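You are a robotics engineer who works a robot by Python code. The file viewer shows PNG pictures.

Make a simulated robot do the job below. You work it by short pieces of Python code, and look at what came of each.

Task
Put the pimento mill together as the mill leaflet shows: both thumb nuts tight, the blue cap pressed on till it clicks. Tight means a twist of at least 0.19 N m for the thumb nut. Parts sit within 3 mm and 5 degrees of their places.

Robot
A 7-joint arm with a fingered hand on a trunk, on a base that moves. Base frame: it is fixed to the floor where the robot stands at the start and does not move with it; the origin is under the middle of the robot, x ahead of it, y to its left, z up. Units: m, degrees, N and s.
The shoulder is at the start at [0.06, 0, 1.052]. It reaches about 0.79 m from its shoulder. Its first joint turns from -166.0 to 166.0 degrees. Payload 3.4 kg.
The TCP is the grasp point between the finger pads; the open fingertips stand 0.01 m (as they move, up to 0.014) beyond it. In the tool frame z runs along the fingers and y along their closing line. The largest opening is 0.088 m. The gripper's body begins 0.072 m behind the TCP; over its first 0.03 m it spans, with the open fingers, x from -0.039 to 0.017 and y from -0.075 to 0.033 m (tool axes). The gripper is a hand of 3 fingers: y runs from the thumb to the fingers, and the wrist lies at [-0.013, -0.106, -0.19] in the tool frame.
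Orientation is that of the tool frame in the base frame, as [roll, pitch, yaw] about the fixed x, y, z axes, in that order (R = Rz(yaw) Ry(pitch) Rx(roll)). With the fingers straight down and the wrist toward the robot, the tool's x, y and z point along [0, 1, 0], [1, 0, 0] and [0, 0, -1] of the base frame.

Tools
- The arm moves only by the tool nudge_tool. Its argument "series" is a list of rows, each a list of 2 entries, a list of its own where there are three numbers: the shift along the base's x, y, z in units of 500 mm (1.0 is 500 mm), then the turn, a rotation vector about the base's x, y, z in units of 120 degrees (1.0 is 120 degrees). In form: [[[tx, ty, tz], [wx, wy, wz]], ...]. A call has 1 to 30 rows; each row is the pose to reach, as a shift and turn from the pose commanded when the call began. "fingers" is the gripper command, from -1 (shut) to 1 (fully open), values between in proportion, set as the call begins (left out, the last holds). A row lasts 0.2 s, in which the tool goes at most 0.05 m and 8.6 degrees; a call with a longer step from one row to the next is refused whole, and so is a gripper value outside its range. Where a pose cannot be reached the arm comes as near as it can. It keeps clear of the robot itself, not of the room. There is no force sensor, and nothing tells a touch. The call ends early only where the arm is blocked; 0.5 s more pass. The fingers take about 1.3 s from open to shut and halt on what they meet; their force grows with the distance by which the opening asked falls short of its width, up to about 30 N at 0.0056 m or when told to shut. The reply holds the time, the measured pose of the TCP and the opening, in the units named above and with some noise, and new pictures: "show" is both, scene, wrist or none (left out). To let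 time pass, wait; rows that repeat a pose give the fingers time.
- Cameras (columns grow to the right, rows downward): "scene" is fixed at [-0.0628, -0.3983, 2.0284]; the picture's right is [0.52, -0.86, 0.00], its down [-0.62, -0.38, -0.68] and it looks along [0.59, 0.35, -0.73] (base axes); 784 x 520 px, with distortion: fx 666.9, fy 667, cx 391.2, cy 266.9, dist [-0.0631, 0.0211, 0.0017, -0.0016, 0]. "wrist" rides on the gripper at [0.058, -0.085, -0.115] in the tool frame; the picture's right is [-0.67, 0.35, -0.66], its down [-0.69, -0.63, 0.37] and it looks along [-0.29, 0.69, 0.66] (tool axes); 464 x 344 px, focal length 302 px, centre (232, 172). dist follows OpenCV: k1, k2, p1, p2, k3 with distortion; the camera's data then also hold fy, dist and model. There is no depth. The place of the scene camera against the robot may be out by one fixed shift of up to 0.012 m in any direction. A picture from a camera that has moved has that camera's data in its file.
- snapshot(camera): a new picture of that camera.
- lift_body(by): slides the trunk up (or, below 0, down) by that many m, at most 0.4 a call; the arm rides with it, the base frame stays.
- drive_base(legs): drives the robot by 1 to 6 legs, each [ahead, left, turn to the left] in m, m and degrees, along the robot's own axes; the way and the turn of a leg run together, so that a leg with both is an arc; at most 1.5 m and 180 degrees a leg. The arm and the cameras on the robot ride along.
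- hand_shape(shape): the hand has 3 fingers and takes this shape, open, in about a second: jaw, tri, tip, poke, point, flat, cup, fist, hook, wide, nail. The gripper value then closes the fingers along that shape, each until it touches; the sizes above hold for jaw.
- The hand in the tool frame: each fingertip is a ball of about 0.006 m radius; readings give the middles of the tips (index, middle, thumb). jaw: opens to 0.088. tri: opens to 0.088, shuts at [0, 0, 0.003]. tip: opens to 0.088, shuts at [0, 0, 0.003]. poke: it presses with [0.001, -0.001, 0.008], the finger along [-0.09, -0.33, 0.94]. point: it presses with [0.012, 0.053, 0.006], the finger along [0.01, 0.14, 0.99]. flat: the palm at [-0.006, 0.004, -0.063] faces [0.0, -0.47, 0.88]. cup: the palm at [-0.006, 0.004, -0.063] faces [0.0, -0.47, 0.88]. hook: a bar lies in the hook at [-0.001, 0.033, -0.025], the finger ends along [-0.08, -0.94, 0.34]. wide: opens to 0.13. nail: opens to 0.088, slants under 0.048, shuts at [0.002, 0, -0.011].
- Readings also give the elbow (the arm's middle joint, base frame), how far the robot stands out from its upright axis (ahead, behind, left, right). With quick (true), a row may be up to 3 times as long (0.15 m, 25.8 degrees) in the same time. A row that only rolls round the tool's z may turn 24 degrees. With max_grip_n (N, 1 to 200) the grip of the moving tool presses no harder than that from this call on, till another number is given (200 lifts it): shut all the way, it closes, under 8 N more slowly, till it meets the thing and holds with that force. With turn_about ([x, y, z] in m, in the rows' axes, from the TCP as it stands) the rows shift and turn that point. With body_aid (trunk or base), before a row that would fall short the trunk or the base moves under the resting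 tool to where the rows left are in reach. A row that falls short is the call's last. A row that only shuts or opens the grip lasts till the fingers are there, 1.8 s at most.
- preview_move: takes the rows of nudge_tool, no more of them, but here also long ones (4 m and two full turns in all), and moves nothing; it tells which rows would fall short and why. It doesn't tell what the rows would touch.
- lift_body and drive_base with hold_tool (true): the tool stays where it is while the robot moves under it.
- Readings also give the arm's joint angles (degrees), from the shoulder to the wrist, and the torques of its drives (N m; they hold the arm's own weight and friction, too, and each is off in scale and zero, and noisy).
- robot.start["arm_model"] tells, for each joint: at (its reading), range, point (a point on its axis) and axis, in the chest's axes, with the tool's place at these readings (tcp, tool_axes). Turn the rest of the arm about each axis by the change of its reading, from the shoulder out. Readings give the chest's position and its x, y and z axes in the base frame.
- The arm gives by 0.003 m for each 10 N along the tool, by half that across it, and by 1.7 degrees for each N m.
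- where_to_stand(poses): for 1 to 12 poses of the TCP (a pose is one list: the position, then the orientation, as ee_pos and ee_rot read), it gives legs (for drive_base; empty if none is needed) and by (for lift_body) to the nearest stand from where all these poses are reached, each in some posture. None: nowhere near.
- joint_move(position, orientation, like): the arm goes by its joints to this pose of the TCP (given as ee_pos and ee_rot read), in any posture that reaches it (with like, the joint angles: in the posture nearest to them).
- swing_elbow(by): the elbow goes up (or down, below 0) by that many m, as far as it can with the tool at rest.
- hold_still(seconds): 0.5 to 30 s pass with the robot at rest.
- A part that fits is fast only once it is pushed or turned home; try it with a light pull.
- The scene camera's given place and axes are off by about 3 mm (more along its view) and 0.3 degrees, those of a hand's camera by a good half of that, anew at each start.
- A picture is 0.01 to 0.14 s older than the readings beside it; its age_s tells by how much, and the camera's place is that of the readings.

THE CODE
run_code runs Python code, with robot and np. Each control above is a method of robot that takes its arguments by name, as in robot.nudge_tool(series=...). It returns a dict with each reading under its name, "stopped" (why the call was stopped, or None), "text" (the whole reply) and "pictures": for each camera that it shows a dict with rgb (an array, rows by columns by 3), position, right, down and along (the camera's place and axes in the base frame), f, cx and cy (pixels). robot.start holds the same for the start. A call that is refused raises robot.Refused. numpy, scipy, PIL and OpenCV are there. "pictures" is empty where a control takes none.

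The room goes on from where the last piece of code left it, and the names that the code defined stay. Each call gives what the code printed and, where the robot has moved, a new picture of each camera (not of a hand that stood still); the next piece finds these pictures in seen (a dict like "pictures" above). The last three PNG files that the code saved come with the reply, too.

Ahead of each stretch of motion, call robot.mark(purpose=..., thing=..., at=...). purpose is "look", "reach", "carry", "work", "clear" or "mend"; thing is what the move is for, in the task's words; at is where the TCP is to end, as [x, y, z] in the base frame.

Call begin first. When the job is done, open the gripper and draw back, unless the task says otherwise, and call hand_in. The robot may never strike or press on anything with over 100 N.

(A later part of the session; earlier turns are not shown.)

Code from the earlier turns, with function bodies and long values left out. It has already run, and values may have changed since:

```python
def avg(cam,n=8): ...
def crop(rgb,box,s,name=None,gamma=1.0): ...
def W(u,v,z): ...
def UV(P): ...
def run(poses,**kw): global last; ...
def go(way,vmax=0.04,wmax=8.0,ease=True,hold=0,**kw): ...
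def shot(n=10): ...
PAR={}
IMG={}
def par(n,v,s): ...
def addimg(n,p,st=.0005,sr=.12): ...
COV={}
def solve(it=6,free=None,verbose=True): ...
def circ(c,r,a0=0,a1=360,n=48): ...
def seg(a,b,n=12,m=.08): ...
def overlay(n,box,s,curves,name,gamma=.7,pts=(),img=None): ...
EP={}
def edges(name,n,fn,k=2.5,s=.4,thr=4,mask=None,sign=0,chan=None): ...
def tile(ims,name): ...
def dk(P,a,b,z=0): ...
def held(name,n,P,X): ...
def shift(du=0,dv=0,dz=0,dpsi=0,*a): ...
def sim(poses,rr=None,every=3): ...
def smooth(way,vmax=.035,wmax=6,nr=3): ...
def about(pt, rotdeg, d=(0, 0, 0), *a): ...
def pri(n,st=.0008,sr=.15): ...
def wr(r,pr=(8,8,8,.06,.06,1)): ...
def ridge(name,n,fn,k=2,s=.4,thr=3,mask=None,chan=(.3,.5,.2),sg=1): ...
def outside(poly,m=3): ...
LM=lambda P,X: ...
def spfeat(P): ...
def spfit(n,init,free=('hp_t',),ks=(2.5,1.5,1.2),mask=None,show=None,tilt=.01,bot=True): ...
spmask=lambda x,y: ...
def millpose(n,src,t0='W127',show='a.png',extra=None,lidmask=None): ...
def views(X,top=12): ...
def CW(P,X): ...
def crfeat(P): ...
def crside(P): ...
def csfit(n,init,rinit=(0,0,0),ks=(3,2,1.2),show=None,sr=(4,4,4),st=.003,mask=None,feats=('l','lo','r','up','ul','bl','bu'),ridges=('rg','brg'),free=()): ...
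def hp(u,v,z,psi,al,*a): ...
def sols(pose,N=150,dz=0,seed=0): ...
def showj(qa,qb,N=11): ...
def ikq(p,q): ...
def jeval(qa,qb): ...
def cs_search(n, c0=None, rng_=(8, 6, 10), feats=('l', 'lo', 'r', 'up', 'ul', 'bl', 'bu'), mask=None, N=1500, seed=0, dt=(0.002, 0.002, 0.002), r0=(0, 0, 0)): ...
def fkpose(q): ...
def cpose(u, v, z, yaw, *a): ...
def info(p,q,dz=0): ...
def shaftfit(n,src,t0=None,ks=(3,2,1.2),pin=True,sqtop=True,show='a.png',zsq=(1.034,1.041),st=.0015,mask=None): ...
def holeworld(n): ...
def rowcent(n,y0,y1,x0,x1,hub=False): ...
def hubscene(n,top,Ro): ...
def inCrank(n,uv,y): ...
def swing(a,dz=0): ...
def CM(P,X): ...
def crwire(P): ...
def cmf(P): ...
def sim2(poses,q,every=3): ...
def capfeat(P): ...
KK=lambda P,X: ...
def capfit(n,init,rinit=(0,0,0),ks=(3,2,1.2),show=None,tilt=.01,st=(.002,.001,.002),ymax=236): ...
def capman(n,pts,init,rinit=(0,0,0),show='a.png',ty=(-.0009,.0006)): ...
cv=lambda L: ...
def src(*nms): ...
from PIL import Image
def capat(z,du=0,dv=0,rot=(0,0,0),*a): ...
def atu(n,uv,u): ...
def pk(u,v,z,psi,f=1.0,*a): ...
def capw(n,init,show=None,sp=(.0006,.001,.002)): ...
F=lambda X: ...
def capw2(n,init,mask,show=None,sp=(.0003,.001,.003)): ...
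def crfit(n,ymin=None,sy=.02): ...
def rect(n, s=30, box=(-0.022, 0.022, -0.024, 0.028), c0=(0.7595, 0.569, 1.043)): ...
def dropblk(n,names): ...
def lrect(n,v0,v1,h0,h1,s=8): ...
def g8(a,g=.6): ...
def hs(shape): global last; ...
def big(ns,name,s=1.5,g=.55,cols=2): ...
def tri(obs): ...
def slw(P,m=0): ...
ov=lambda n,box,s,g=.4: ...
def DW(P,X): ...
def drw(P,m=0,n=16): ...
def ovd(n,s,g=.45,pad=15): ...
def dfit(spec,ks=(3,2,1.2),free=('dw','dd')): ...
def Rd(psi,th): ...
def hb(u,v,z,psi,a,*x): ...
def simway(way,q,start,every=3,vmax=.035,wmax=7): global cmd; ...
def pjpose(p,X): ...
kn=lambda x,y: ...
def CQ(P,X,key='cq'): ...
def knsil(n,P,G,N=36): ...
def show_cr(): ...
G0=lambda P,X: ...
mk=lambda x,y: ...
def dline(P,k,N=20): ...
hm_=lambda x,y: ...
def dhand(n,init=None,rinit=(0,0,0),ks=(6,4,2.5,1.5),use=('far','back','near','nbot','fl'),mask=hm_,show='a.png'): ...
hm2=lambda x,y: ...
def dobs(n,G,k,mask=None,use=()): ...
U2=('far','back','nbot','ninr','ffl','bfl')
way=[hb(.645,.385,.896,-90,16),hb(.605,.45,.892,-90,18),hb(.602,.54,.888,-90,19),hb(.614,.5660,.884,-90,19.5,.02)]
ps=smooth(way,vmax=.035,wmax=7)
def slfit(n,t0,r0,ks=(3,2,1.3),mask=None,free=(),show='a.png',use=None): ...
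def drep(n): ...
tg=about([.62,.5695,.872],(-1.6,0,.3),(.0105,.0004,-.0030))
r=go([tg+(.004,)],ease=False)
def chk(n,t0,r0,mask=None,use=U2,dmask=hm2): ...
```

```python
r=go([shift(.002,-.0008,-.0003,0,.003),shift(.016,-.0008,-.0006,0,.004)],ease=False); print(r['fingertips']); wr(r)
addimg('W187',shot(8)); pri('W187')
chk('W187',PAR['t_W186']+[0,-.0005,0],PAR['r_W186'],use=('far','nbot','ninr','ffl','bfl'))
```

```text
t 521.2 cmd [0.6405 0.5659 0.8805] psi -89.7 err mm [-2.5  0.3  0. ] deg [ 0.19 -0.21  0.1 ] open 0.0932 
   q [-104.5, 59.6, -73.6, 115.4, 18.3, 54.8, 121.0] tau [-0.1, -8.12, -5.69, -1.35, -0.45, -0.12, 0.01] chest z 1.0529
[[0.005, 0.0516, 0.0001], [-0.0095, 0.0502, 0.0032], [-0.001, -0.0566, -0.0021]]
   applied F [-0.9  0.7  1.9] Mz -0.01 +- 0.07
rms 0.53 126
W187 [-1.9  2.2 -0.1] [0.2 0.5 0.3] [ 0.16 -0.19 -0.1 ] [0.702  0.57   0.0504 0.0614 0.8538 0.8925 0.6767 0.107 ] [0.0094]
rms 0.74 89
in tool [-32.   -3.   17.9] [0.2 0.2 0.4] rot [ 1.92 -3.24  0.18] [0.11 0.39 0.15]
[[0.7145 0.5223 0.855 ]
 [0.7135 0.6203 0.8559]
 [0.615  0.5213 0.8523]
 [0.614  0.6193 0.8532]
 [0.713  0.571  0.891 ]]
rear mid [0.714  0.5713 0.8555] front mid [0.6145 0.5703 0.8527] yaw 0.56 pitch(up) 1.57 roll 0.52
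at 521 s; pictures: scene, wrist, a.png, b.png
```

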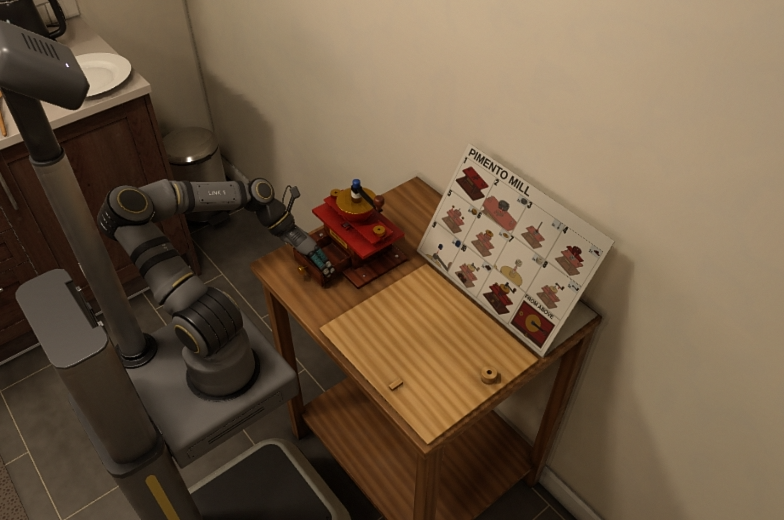

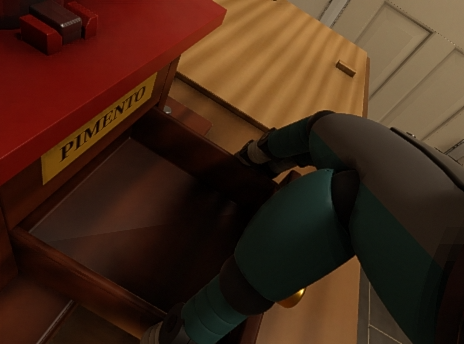

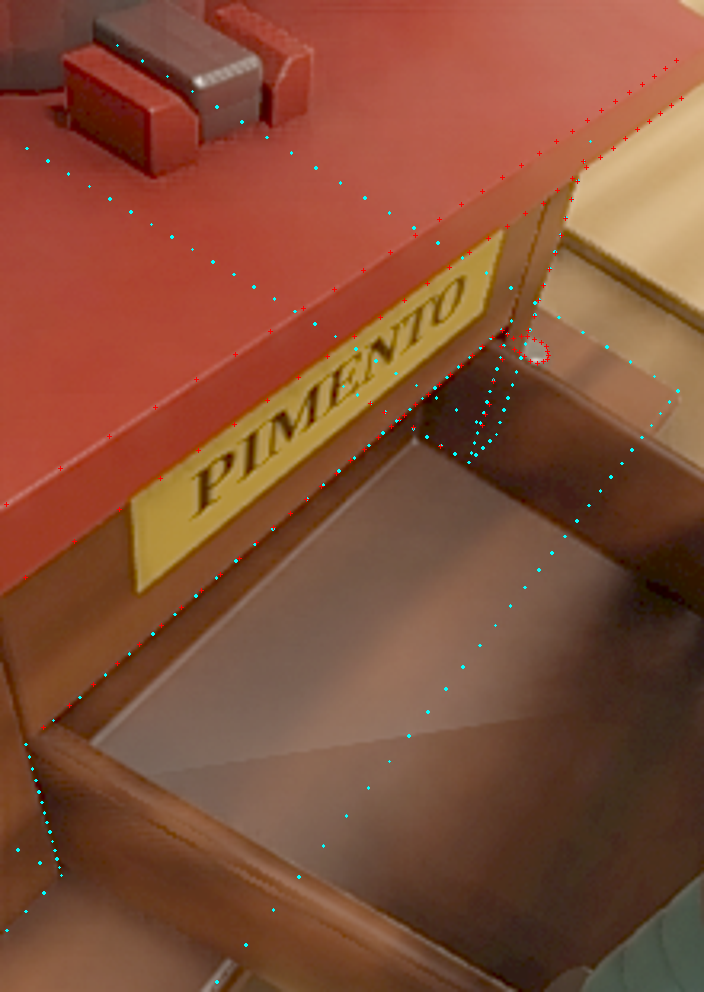

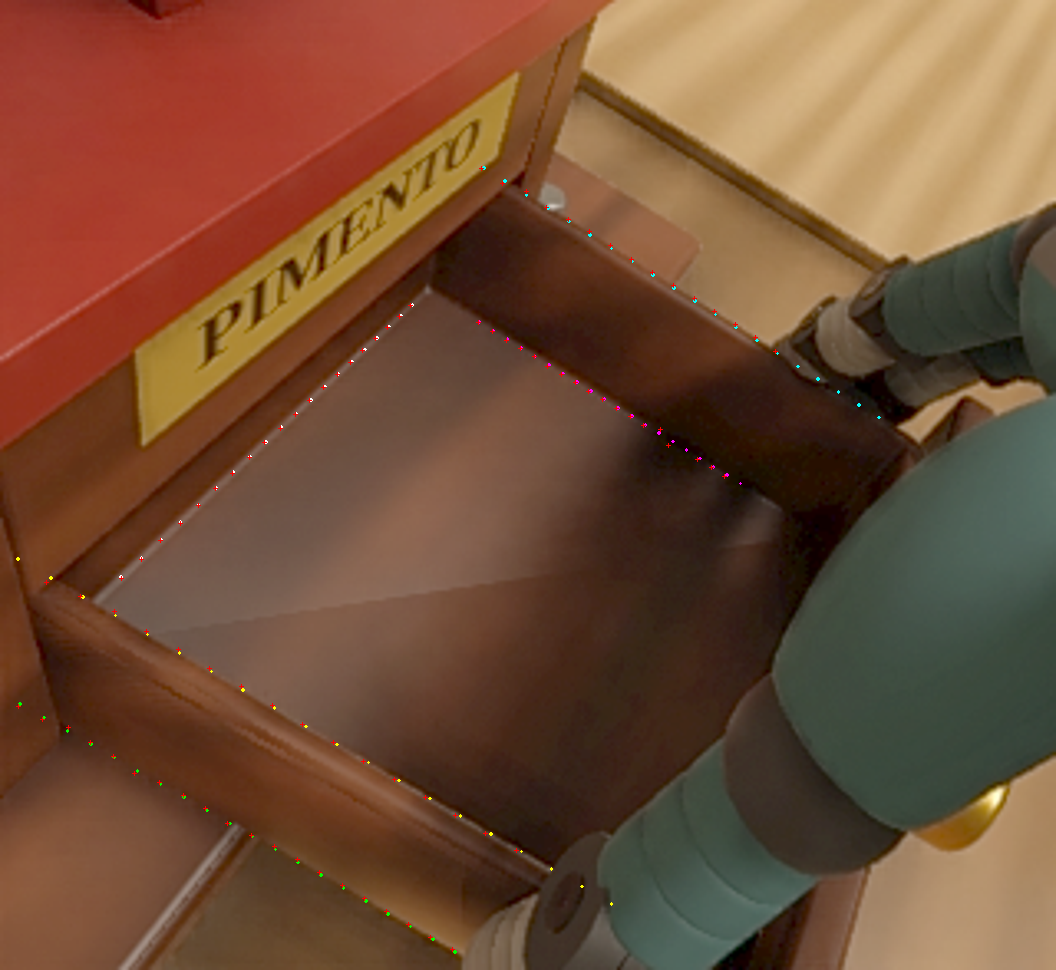

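```python
r=go([shift(.005,-.0004,.0011,0,.005),shift(.0435,-.0005,.0012,0,.008)]); print(r['fingertips']); wr(r)
addimg('W188',shot(8)); pri('W188')
Image.fromarray((255*(IMG['W188']['f32']/255)**.5).astype(np.uint8)).resize((1160,860),Image.BICUBIC).save('a.png')
```

```text
t 523.0 cmd [0.684  0.5654 0.8817] psi -89.7 err mm [-1.2  0.3 -1.3] deg [ 0.19 -0.11  0.1 ] open 0.0931 
   q [-94.7, 61.6, -71.4, 106.8, 18.2, 55.3, 118.3] tau [0.56, -7.97, -5.57, -2.03, -0.47, -0.18, 0.04] chest z 1.0529
[[0.005, 0.0516, 0.0001], [-0.0095, 0.0502, 0.0032], [-0.001, -0.0566, -0.0021]]
   applied F [0.1 0.3 0.9] Mz -0.05 +- 0.07
at 523 s; pictures: scene, wrist, a.png
```

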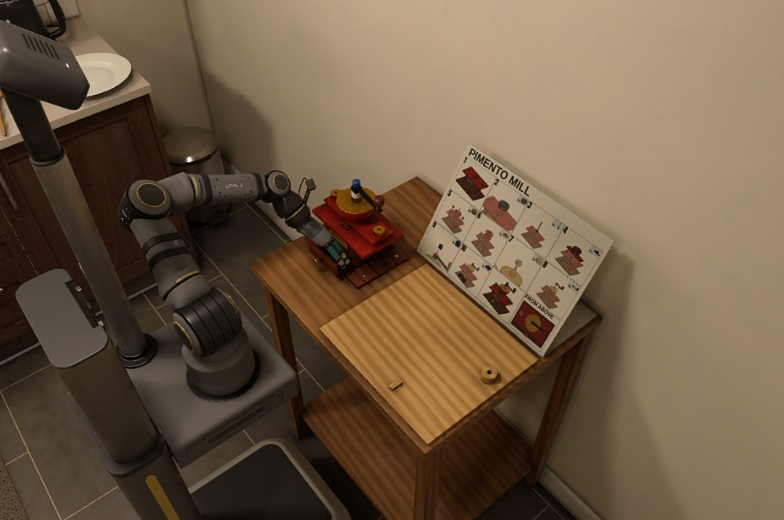

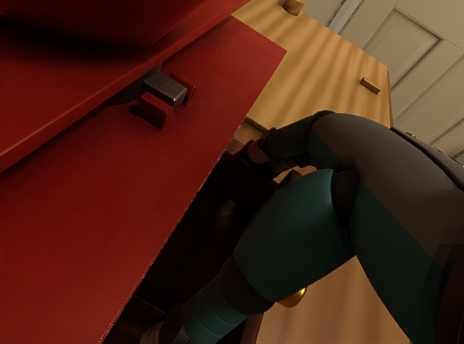

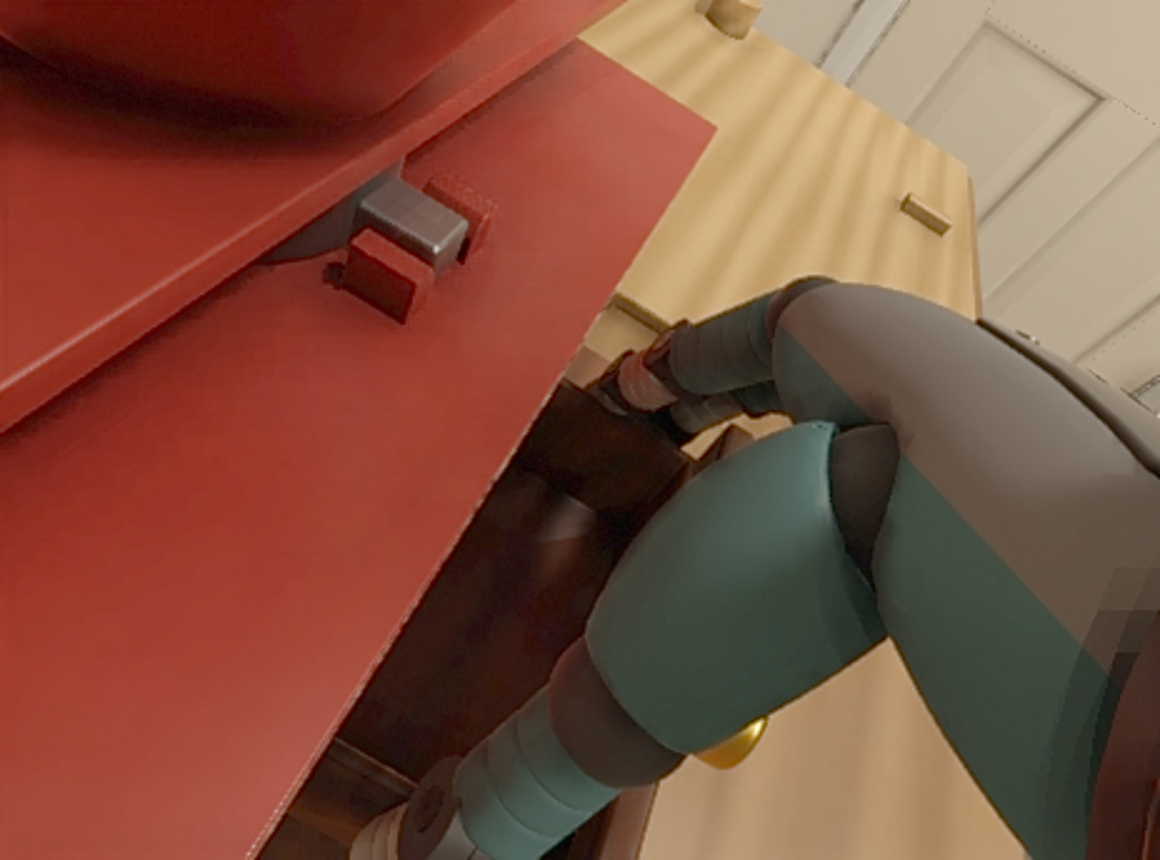

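```python
robot.mark(purpose='clear',thing='drawer',at=[float(x) for x in W(.672,.5654,.915)])
r=run([shift()],fingers=1); print(r['fingertips'])
r=go([hb(.673,.5660,.915,-90,19.5,.014)]); print(r['fingertips'])
robot.mark(purpose='reach',thing='drawer',at=[float(x) for x in W(.606,.574,.877)])
ps=smooth([hb(.635,.570,.918,-90,19.5),hb(.607,.574,.908,-90,19.5),hb(.605,.574,.877,-90,19.5)],vmax=.016,wmax=6,nr=2); sim(ps,every=4)
r=run(ps,fingers=-1); print(r['fingertips']); wr(r)
addimg('W189',shot(8)); pri('W189')
Image.fromarray((255*(IMG['W189']['f32']/255)**.5).astype(np.uint8)).resize((1160,860),Image.BICUBIC).save('a.png')
```

```text
t 524.5 cmd [0.684  0.5654 0.8817] psi -89.7 err mm [-1.2  0.1 -1.1] deg [ 0.09 -0.21  0.07] open 0.1294 
   q [-94.7, 61.6, -71.4, 106.9, 18.2, 55.2, 118.4] tau [0.25, -8.39, -5.39, -1.7, -0.4, -0.07, 0.04] chest z 1.0529
[[0.0048, 0.0706, -0.0131], [-0.0096, 0.0706, -0.0107], [0.0004, -0.071, -0.0127]]
t 525.9 cmd [0.673 0.566 0.915] psi -90.0 err mm [-2.6  0.4 -0.6] deg [-0.  -0.1 -0.2] open 0.1297 
   q [-99.1, 56.9, -76.4, 109.1, 16.2, 58.3, 117.4] tau [-0.03, -7.12, -5.14, -2.19, -0.39, -0.02, 0.07] chest z 1.0529
[[0.0048, 0.0706, -0.0131], [-0.0096, 0.0706, -0.0107], [0.0002, -0.0708, -0.014]]
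3 [-109.   55.  -79.  116.   16.   59.  120.] True elbow [0.264 0.637 1.196] wrist [0.556 0.677 1.091]
7 [-112.   58.  -75.  121.   19.   56.  124.] True elbow [0.249 0.64  1.185] wrist [0.53  0.68  1.055]
8 [-112.   58.  -75.  121.   19.   55.  124.] True elbow [0.249 0.641 1.184] wrist [0.53  0.68  1.052]
t 528.2 cmd [0.605 0.574 0.877] psi -90.0 err mm [ 0.2 -0.3 -0.5] deg [-0.  -0.1 -0.2] open 0.0723 
   q [-112.2, 57.8, -74.8, 120.6, 19.4, 55.4, 124.2] tau [-0.17, -7.48, -4.92, -1.4, -0.35, -0.08, 0.04] chest z 1.0529
[[0.0047, 0.0398, 0.0041], [-0.0092, 0.0386, 0.003], [0.0005, -0.0494, 0.0018]]
   applied F [-1.   1.   1.2] Mz -0.06 +- 0.06
at 530 s; pictures: scene, wrist, a.png
```

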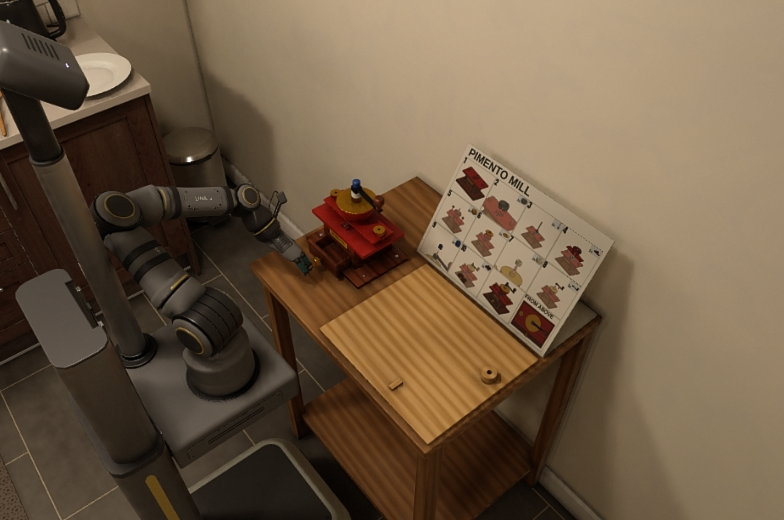

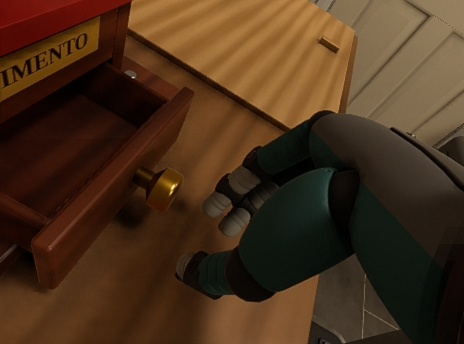

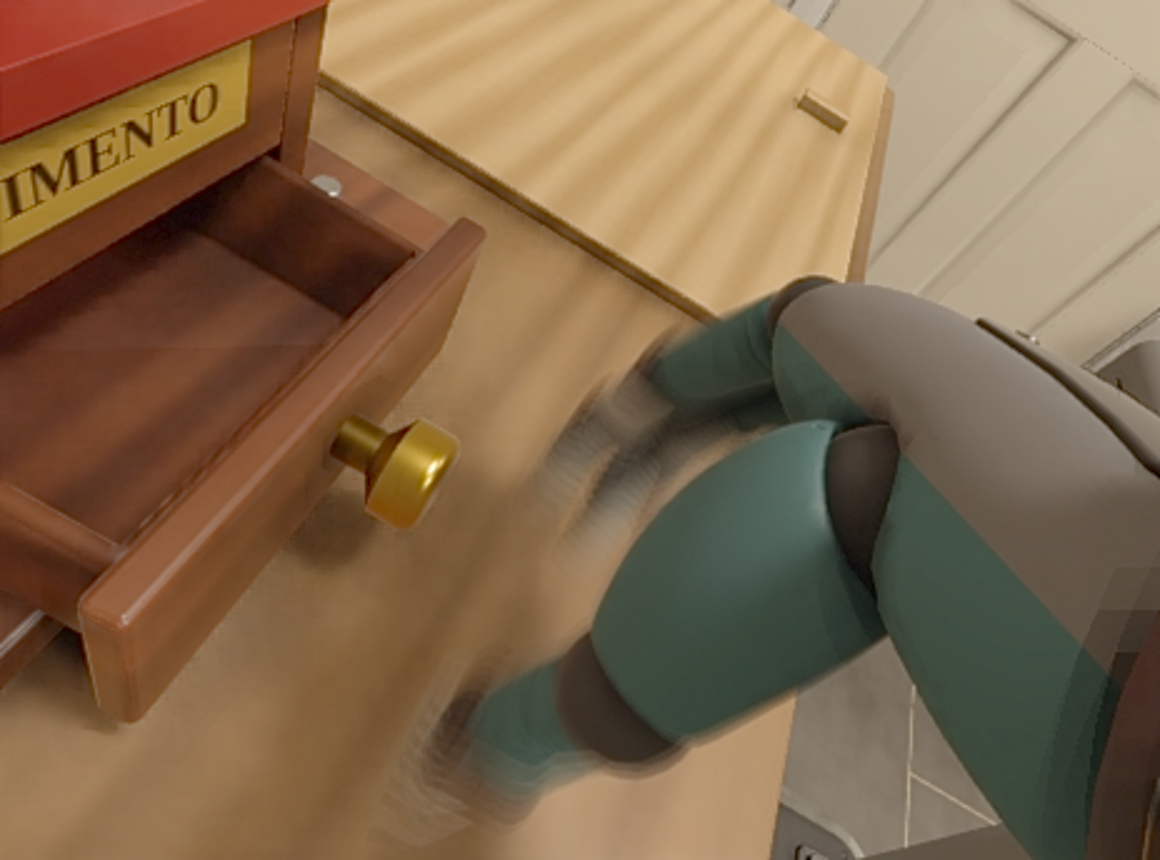

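```python
slfit('W189',[-.001,.001,-.0005],PAR['r_W187'],mask=lambda x,y:not(x<125 and y>64 and y>126-.55*x),show=None)
kx=lambda u,v,z,r:np.c_[np.full(30,u),v+r*np.cos(np.linspace(0,6.28,30)),z+r*np.sin(np.linspace(0,6.28,30))]
PAR['dw'][:]=[0.658,0.5703,0.8538,0]; PAR['dd'][:]=[.0995,.049,.0355,.0037,.0065,.0575,.0425,.006]
overlay('W189',(0,30,260,310),3.6,[DW(PAR,np.vstack(list(drw(PAR).values()))),kx(.629,.5703,.875,.01),kx(.6515,.5703,.875,.004)],'a.png',gamma=.5)
r=run([shift()],fingers=-1); print(r['fingertips'])
```

```text
rms 0.47 71
W189 [-1.7  0.4  0.2] [0.3 0.7 0.2] [ 0.2  -0.15 -0.18] [0.702  0.57   0.0504 0.0614 0.8538 0.8925 0.6767 0.107 ] [0.0094]
t 531.2 cmd [0.605 0.574 0.877] psi -90.0 err mm [-0.1 -0.5 -0.5] deg [-0.  -0.1 -0.2] open 0.0 
   q [-112.2, 57.8, -74.9, 120.7, 19.4, 55.4, 124.2] tau [0.18, -7.11, -4.93, -1.64, -0.38, -0.02, 0.04] chest z 1.0529
[[0.0062, 0.001, 0.0023], [-0.0096, 0.0008, 0.0026], [-0.0001, -0.0041, 0.0018]]
at 531 s; pictures: scene, wrist, a.png
```

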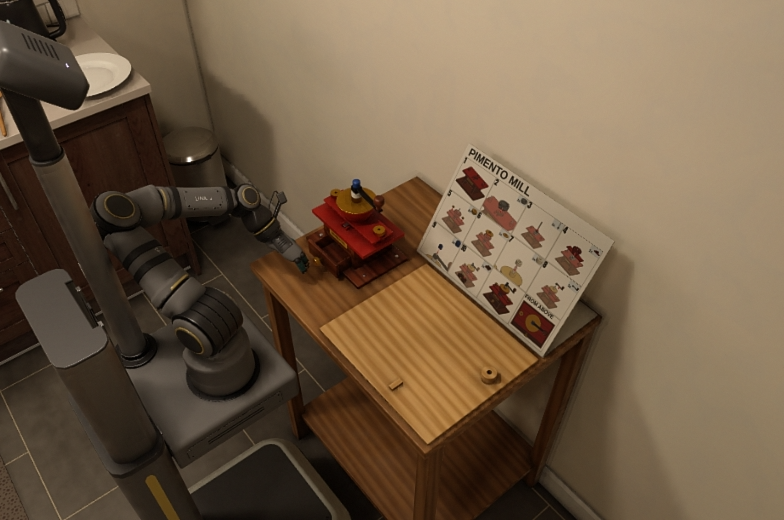

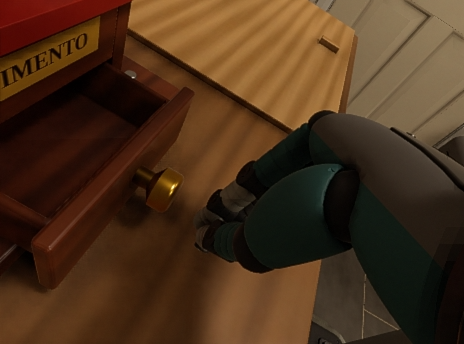

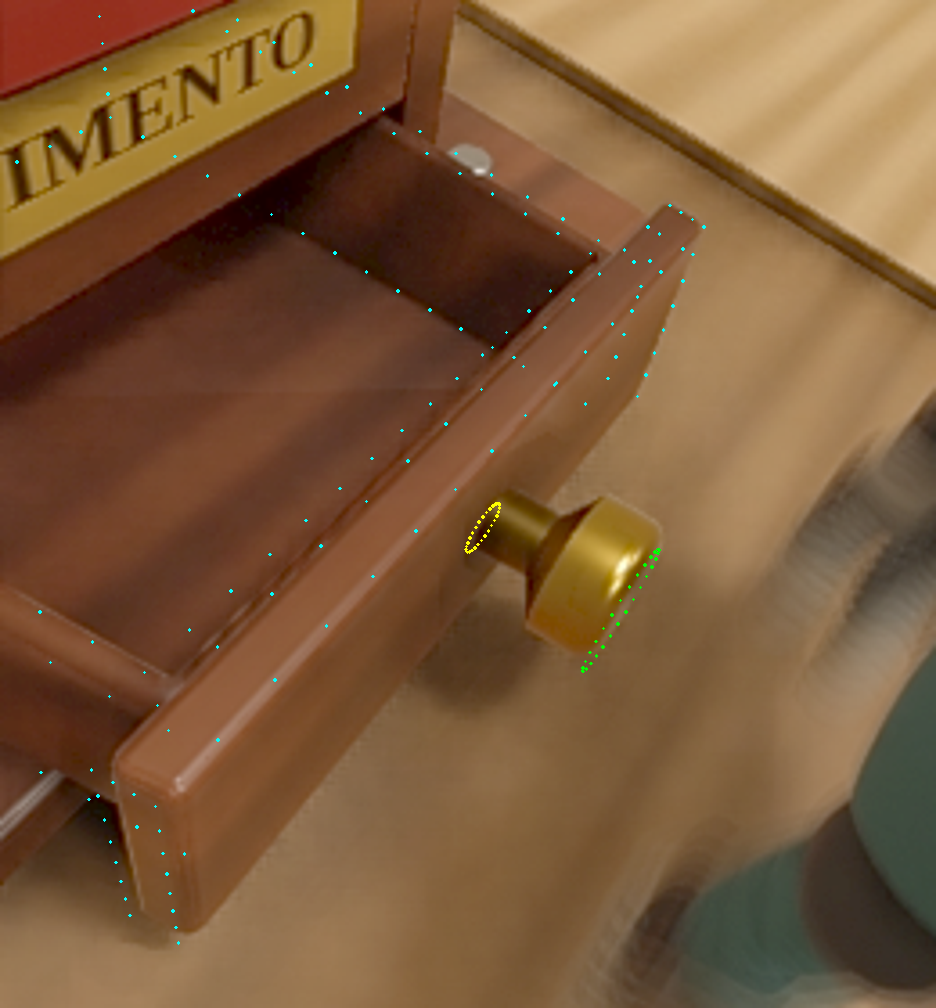

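```python
robot.mark(purpose='work',thing='drawer',at=[float(x) for x in W(.667,.5703,.8765)])
r=go([hb(.616,.5703,.8765,-90,19.5,.008),hb(.657,.5703,.8765,-90,19.5,.008),hb(.667,.5703,.8765,-90,19.5,.004)]); print(r['fingertips']); wr(r)
addimg('W190',shot(8)); pri('W190')
slfit('W190',[-.003,.001,-.0005],PAR['r_W187'],mask=lambda x,y:True,show=None)
PAR['dw'][:]=[0.7023,0.5701,0.8538,0]
overlay('W190',(0,0,330,344),3,[DW(PAR,np.vstack([drw(PAR)[k] for k in('pti','pto','pva','pvb','pfa','pfb')])),kx(.6733,.5701,.876,.01)],'a.png',gamma=.45)
```

```text
t 533.7 cmd [0.667  0.5703 0.8765] psi -90.0 err mm [-4.3  1.5 -0.6] deg [ 0.   0.  -0.3] open 0.0 
   q [-98.1, 60.4, -71.5, 110.1, 19.3, 54.9, 119.8] tau [1.63, -7.41, -6.93, -3.77, -0.69, -1.69, 0.22] chest z 1.0522
[[0.0041, -0.002, 0.0014], [-0.0088, 0.0024, 0.003], [-0.0027, 0.0008, 0.0003]]
   applied F [7.8 0.8 0.7] Mz -0.04 +- 0.07
rms 0.95 114
W190 [-3.4  2.2 -1.4] [0.1 0.6 0.6] [-0.26 -0.25 -0.18] [0.702  0.57   0.0504 0.0614 0.8538 0.8925 0.6767 0.107 ] [0.0094]
at 536 s; pictures: scene, wrist, a.png
```

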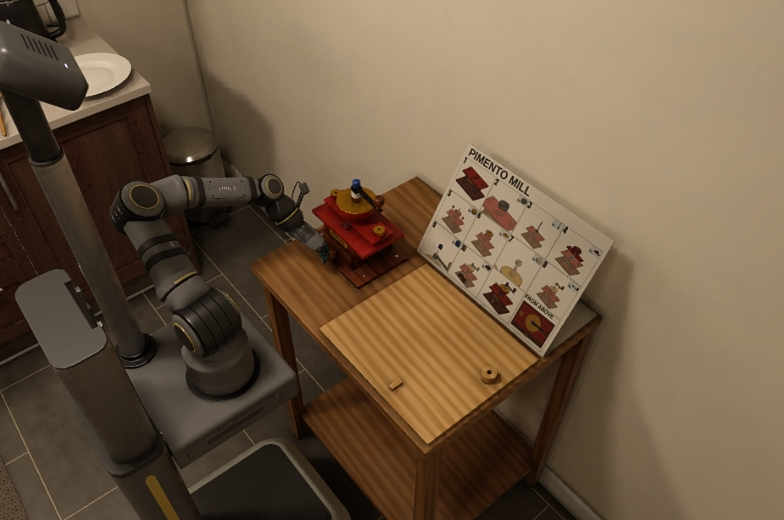

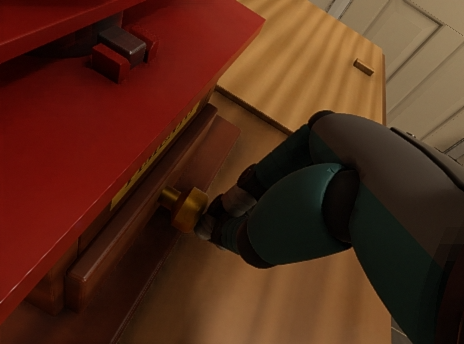

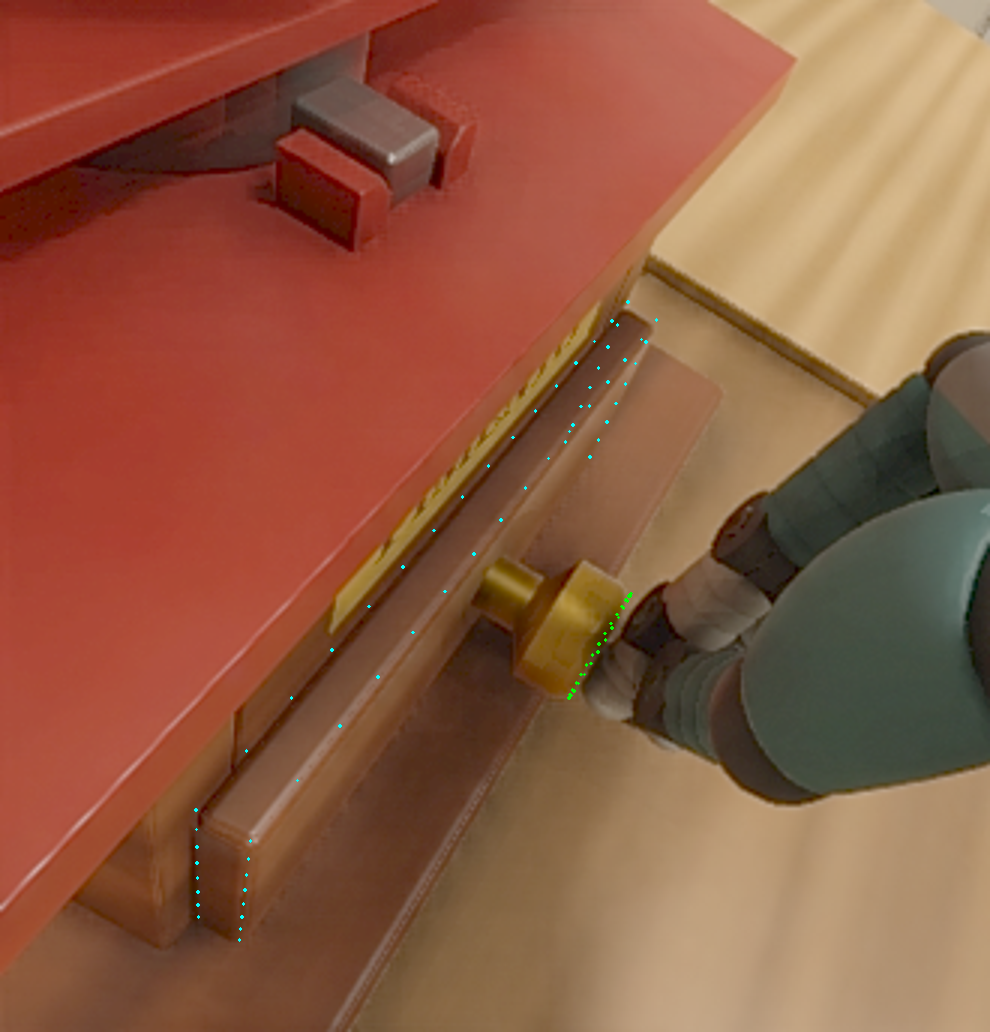

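```python
addimg('W191',shot(12)); pri('W191')
n='W191'; par('t_'+n,PAR['t_W190'],.0012); par('r_'+n,PAR['r_W187'],np.radians(.25))
for k in(3,2,1.3):
    ridge('mF',n,lambda P:seg(dk(P,-.996,-1),dk(P,-.996,.7),30),k=k,thr=.8)
    edges('mR',n,lambda P:seg(dk(P,-1,-1),dk(P,-.55,-1),10),k=k)
    edges('mFb',n,lambda P:seg(dk(P,-1,-1),dk(P,-1,-.6),10)-[0,0,P['dth'][0]],k=k)
    edges('mFb2',n,lambda P:seg(dk(P,-1,-.25),dk(P,-1,.25),10)-[0,0,P['dth'][0]],k=k)
    ridge('sft',n,lambda P:slw(P,0)['foot'][22:36],k=k,thr=.5)
    edges('sfoL',n,lambda P:slw(P,0)['foL'][:3],k=k,thr=1)
    solve(2,free=['t_'+n,'r_'+n],verbose=k==1.3)
print((PAR['t_'+n]*1000).round(1),np.degrees(PAR['r_'+n]).round(2))
Xs=np.vstack([slw(PAR)[k] for k in('oL','bL','foL','oR','foot')]+[seg([.702,.6205,.8925],[.702,.6205,.92],10,0),seg([.702,.5195,.8925],[.702,.5195,.92],10,0)]); Xd=DW(PAR,np.vstack([drw(PAR,0,40)[k] for k in('pti','pto','pva','pvb','pfa','pfb')]))
tile([overlay(n,(20,215,130,330),7,[Xs,Xd],None,gamma=.4),overlay(n,(175,70,250,170),8,[Xs,Xd],None,gamma=.4)],'a.png')
tile([crop(IMG[n]['rgb'],(20,215,130,330),7,None,.4),crop(IMG[n]['rgb'],(175,70,250,170),8,None,.4)],'b.png')
```

```text
rms 1.03 61
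[-3.1  3.5 -0.6] [-0.27 -0.96 -0.37]
at 540 s; pictures: a.png, b.png
```

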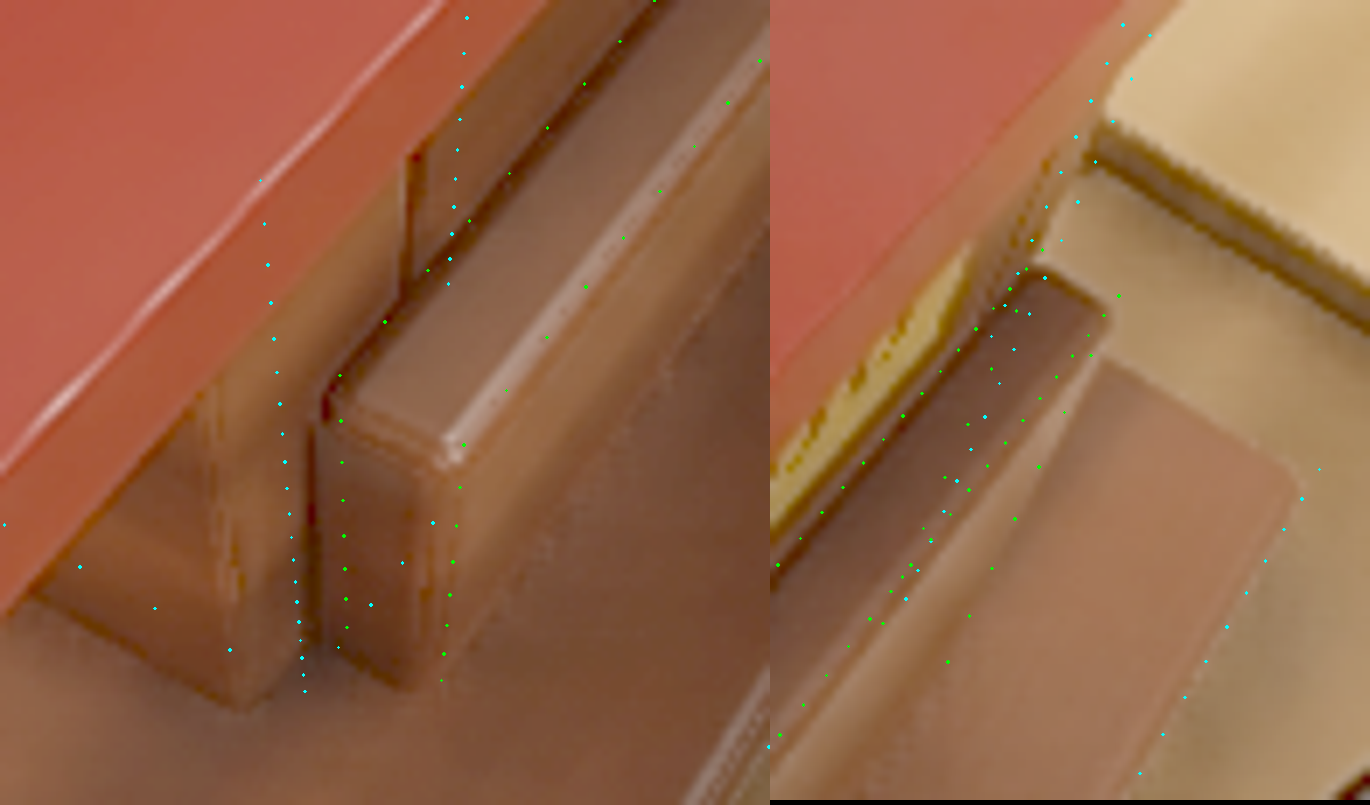

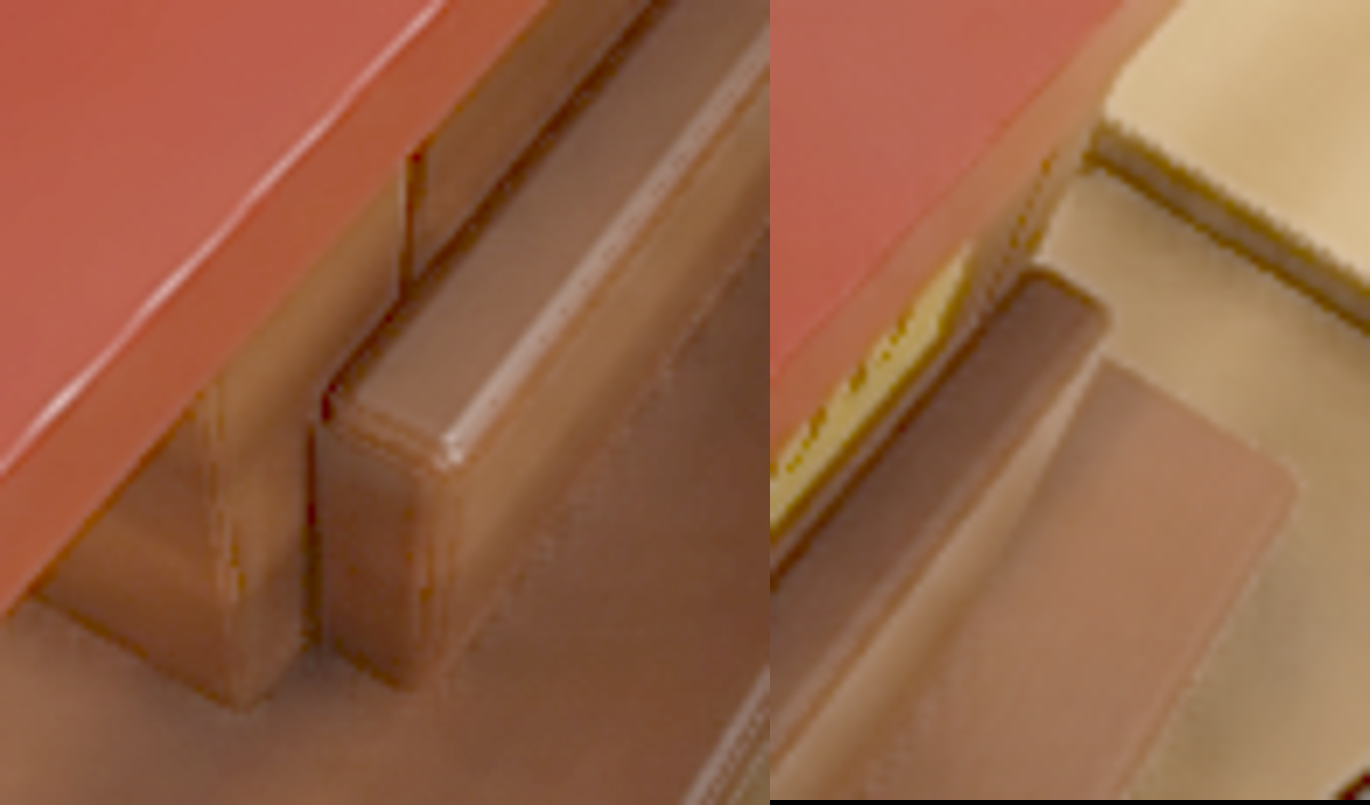

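```python
end=hb(.585,.60,1.00,-82,19.5)
robot.mark(purpose='clear',thing='drawer',at=[float(x) for x in end[0]])
r=go([hb(.635,.571,.882,-90,19.5,.012)])
addimg('W192',shot(8)); pri('W192')
ps=smooth([hb(.605,.58,.92,-88,19.5),end],vmax=.03,wmax=6,nr=2); sim(ps,every=3)
r=run(ps,fingers=1,max_grip_n=200); print(r['fingertips'])
addimg('W193',shot(8)); pri('W193'); addimg('S193',avg('scene',12))
big(['W192','W193'],'a.png',1.5,.5)
crop(IMG['S193']['rgb'],(290,165,420,300),7,'b.png',.5)
```

```text
t 541.4 cmd [0.635 0.571 0.882] psi -90.0 err mm [-3.   0.4  0. ] deg [ 0.09 -0.2  -0.27] open 0.0 
   q [-105.6, 58.3, -74.0, 116.1, 18.6, 55.0, 121.7] tau [0.25, -7.17, -5.18, -1.76, -0.38, 0.01, 0.07] chest z 1.0515
2 [-117.   53.  -83.  120.   14.   60.  121.] True elbow [0.237 0.625 1.203] wrist [0.526 0.684 1.1  ]
5 [-129.   49.  -95.  118.    8.   68.  117.] True elbow [0.208 0.593 1.226] wrist [0.498 0.693 1.168]
6 [-130.   48.  -96.  118.    7.   69.  117.] True elbow [0.206 0.59  1.227] wrist [0.496 0.694 1.175]
t 545.6 cmd [0.585 0.6   1.   ] psi -82.0 err mm [-0.1  0.1 -1.5] deg [-0.28 -0.04 -0.1 ] open 0.1303 
   q [-128.3, 20.6, -81.4, 117.3, -20.6, 71.6, 142.8] tau [0.45, -2.6, -1.82, -4.1, -0.38, 0.21, 0.0] chest z 1.0512
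[[0.0054, 0.0698, -0.0132], [-0.0097, 0.0705, -0.0117], [-0.0001, -0.0708, -0.0134]]
at 546 s; pictures: scene, wrist, a.png, b.png
```

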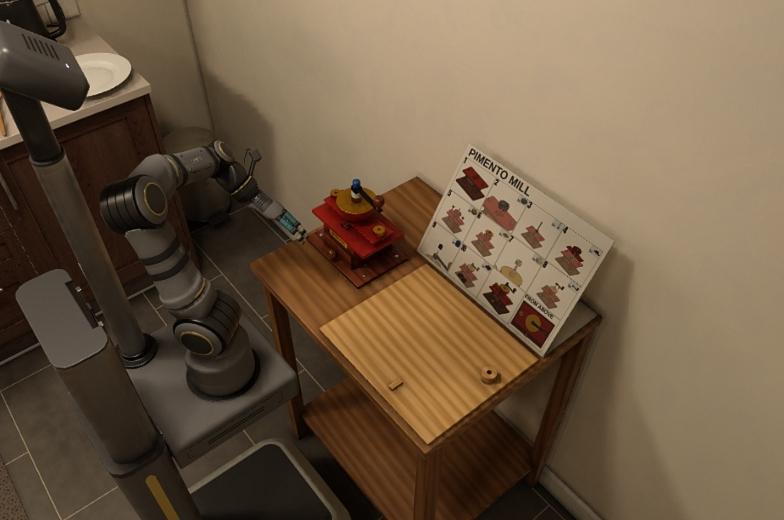

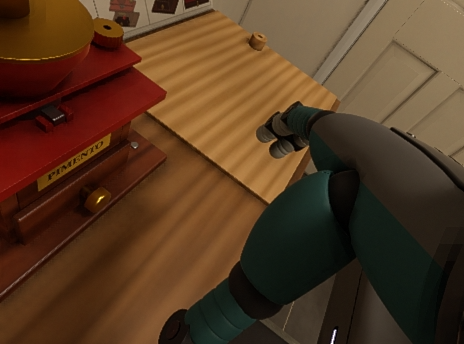

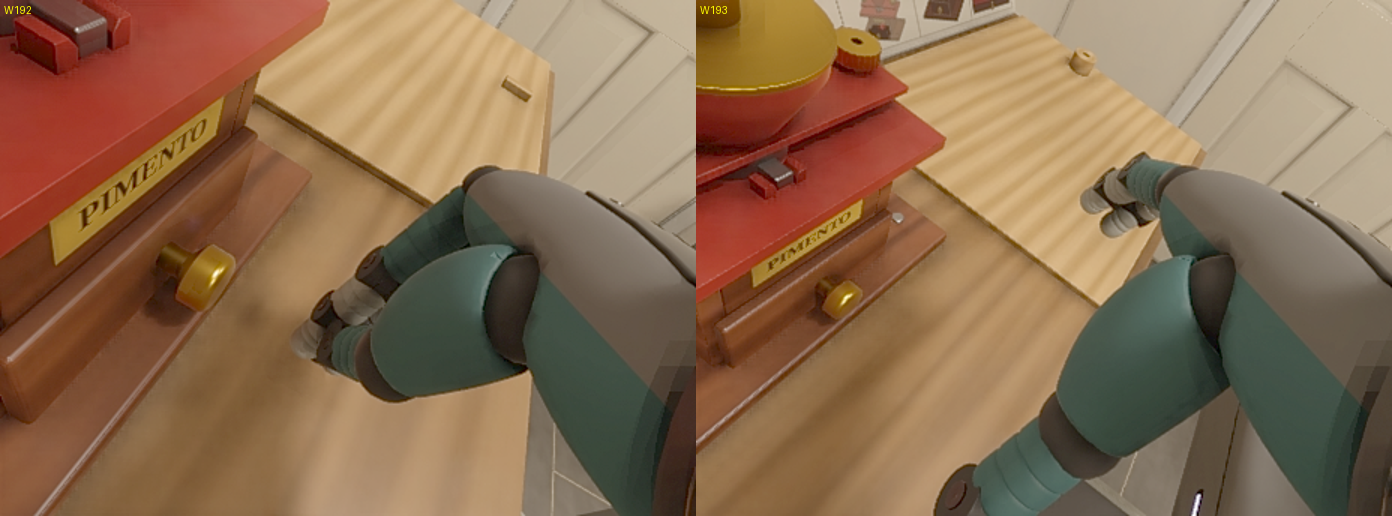

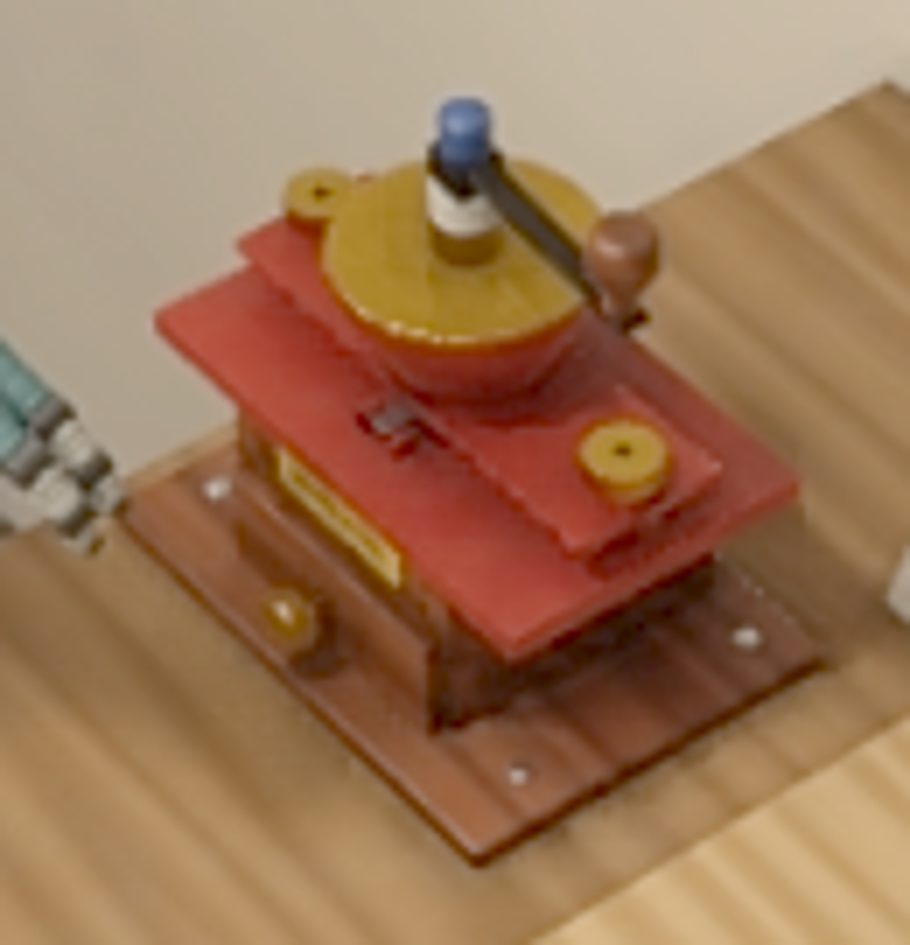

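```python
n='W192'; par('t_'+n,[-.003,.001,0],.001); par('r_'+n,PAR['r_W187'],np.radians(.2))
par('dw',[0.702,0.5701,0.8538,0],[.003,.002,.0004,.02])
for k in(3,2,1.3):
    ridge('mF',n,lambda P:seg(dk(P,-.996,-1),dk(P,-.996,.6),30),k=k,thr=.8)
    edges('mFb',n,lambda P:seg(dk(P,-1,-1),dk(P,-1,.3),30)-[0,0,P['dth'][0]],k=k)
    edges('sio',n,lambda P:slw(P,0)['oR'][12:19],k=k,thr=2)
    ridge('sft',n,lambda P:slw(P,0)['foot'][22:34],k=k,thr=.5)
    solve(2,free=['t_'+n,'r_'+n],verbose=False)
for k in(3,2,1.3):
    edges('p1',n,lambda P:DW(P,drw(P,.05)['pfb']+[.0005,0,0]),k=k,thr=1); ridge('p2',n,lambda P:DW(P,drw(P,.08)['pto']+[.0006,0,-.0005]),k=k,thr=.4)
    edges('p3',n,lambda P:DW(P,seg([-.006,-.05,.0005],[-.006,.055,.0005],20)),k=k,thr=1); edges('p4',n,lambda P:DW(P,drw(P,.1)['pfa']),k=k,thr=1)
    solve(2,free=['dw'],verbose=False)
print('drawer',PAR['dw'][:3].round(4),np.degrees(PAR['dw'][3]).round(2),'slot face',PAR['sl'][:2].round(4))
overlay(n,(0,40,230,330),3.6,[DW(PAR,np.vstack([drw(PAR)[k] for k in('pti','pto','pva','pvb','pfa','pfb')]))],'a.png',gamma=.45)
ims=[]
for p,y in((-4,88.1),(-5,88.35),(-6,88.6)):
    PAR['cq'][:]=[0.7593,0.5684,1.0430,np.radians(y),np.radians(p),0]; PAR['kn'][:]=[-.0847,.0228,.0122,.0135]
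    ims.append(overlay('S193',(348,175,390,217),11,[CQ(PAR,c) for c in crwire(PAR)]+[knsil('S193',PAR,CQ)],None,gamma=.5))
tile(ims,'b.png')
d=np.abs(IMG['S193']['rgb'].astype(int)-IMG['S178']['rgb'].astype(int))[178:215,350:390].mean(); print('crank region change',d)
```

```text
drawer [0.7009 0.5698 0.8533] -0.88 slot face [0.702 0.57 ]
crank region change 5.537162162162162
at 546 s; pictures: a.png, b.png
```

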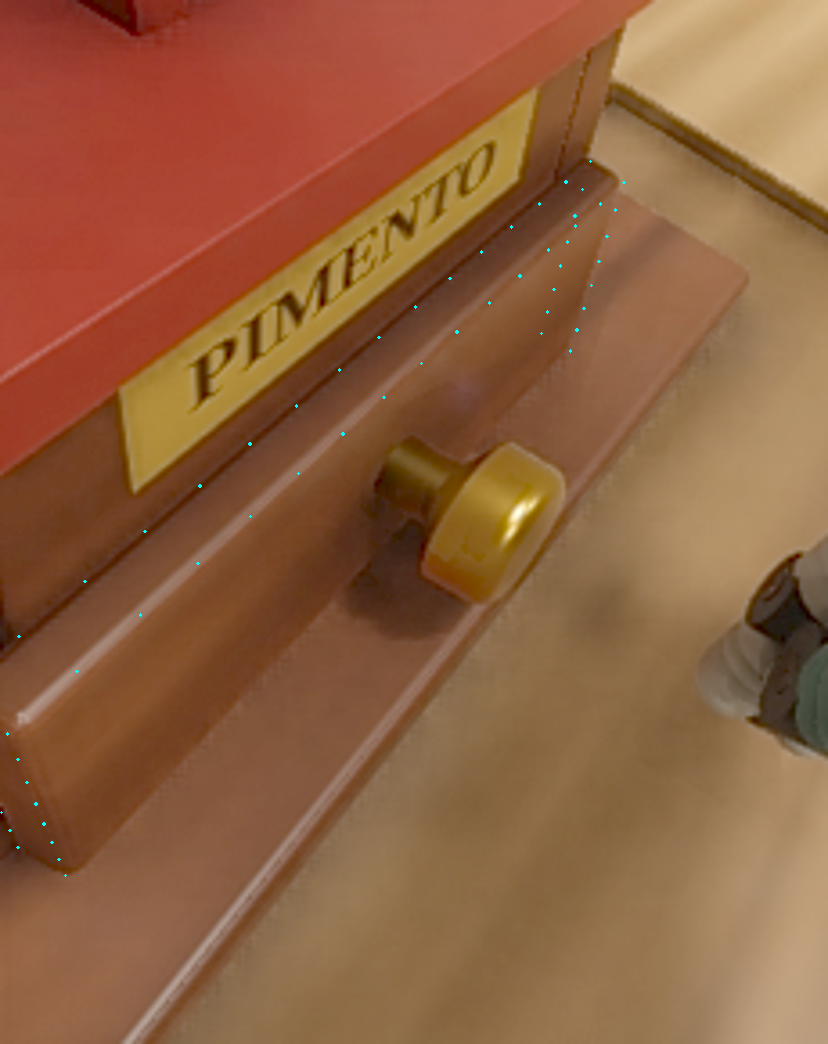

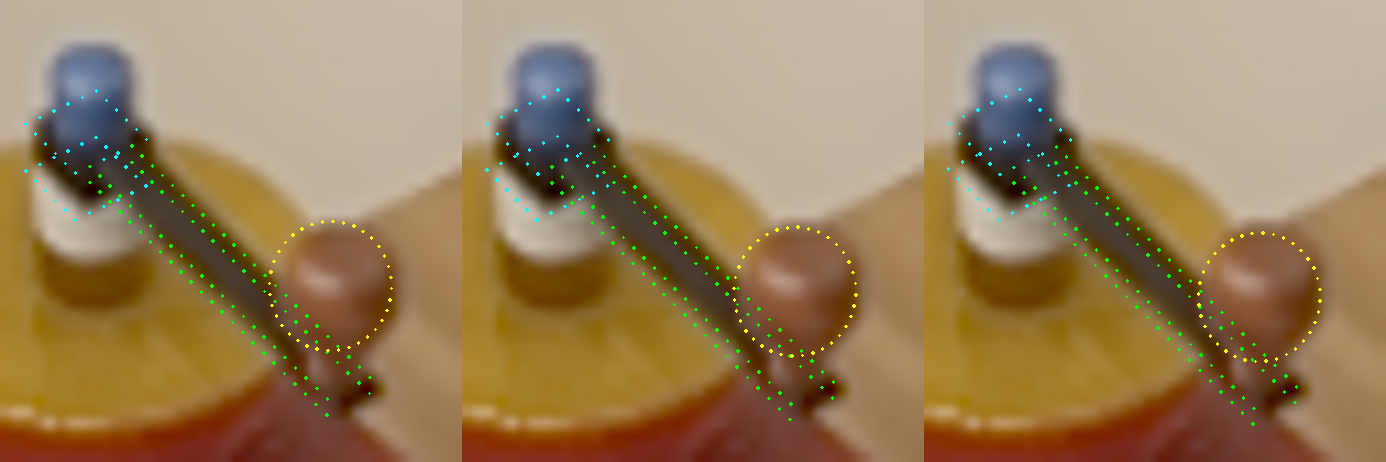

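Request:
hand_in()

```text
Handed in.
```

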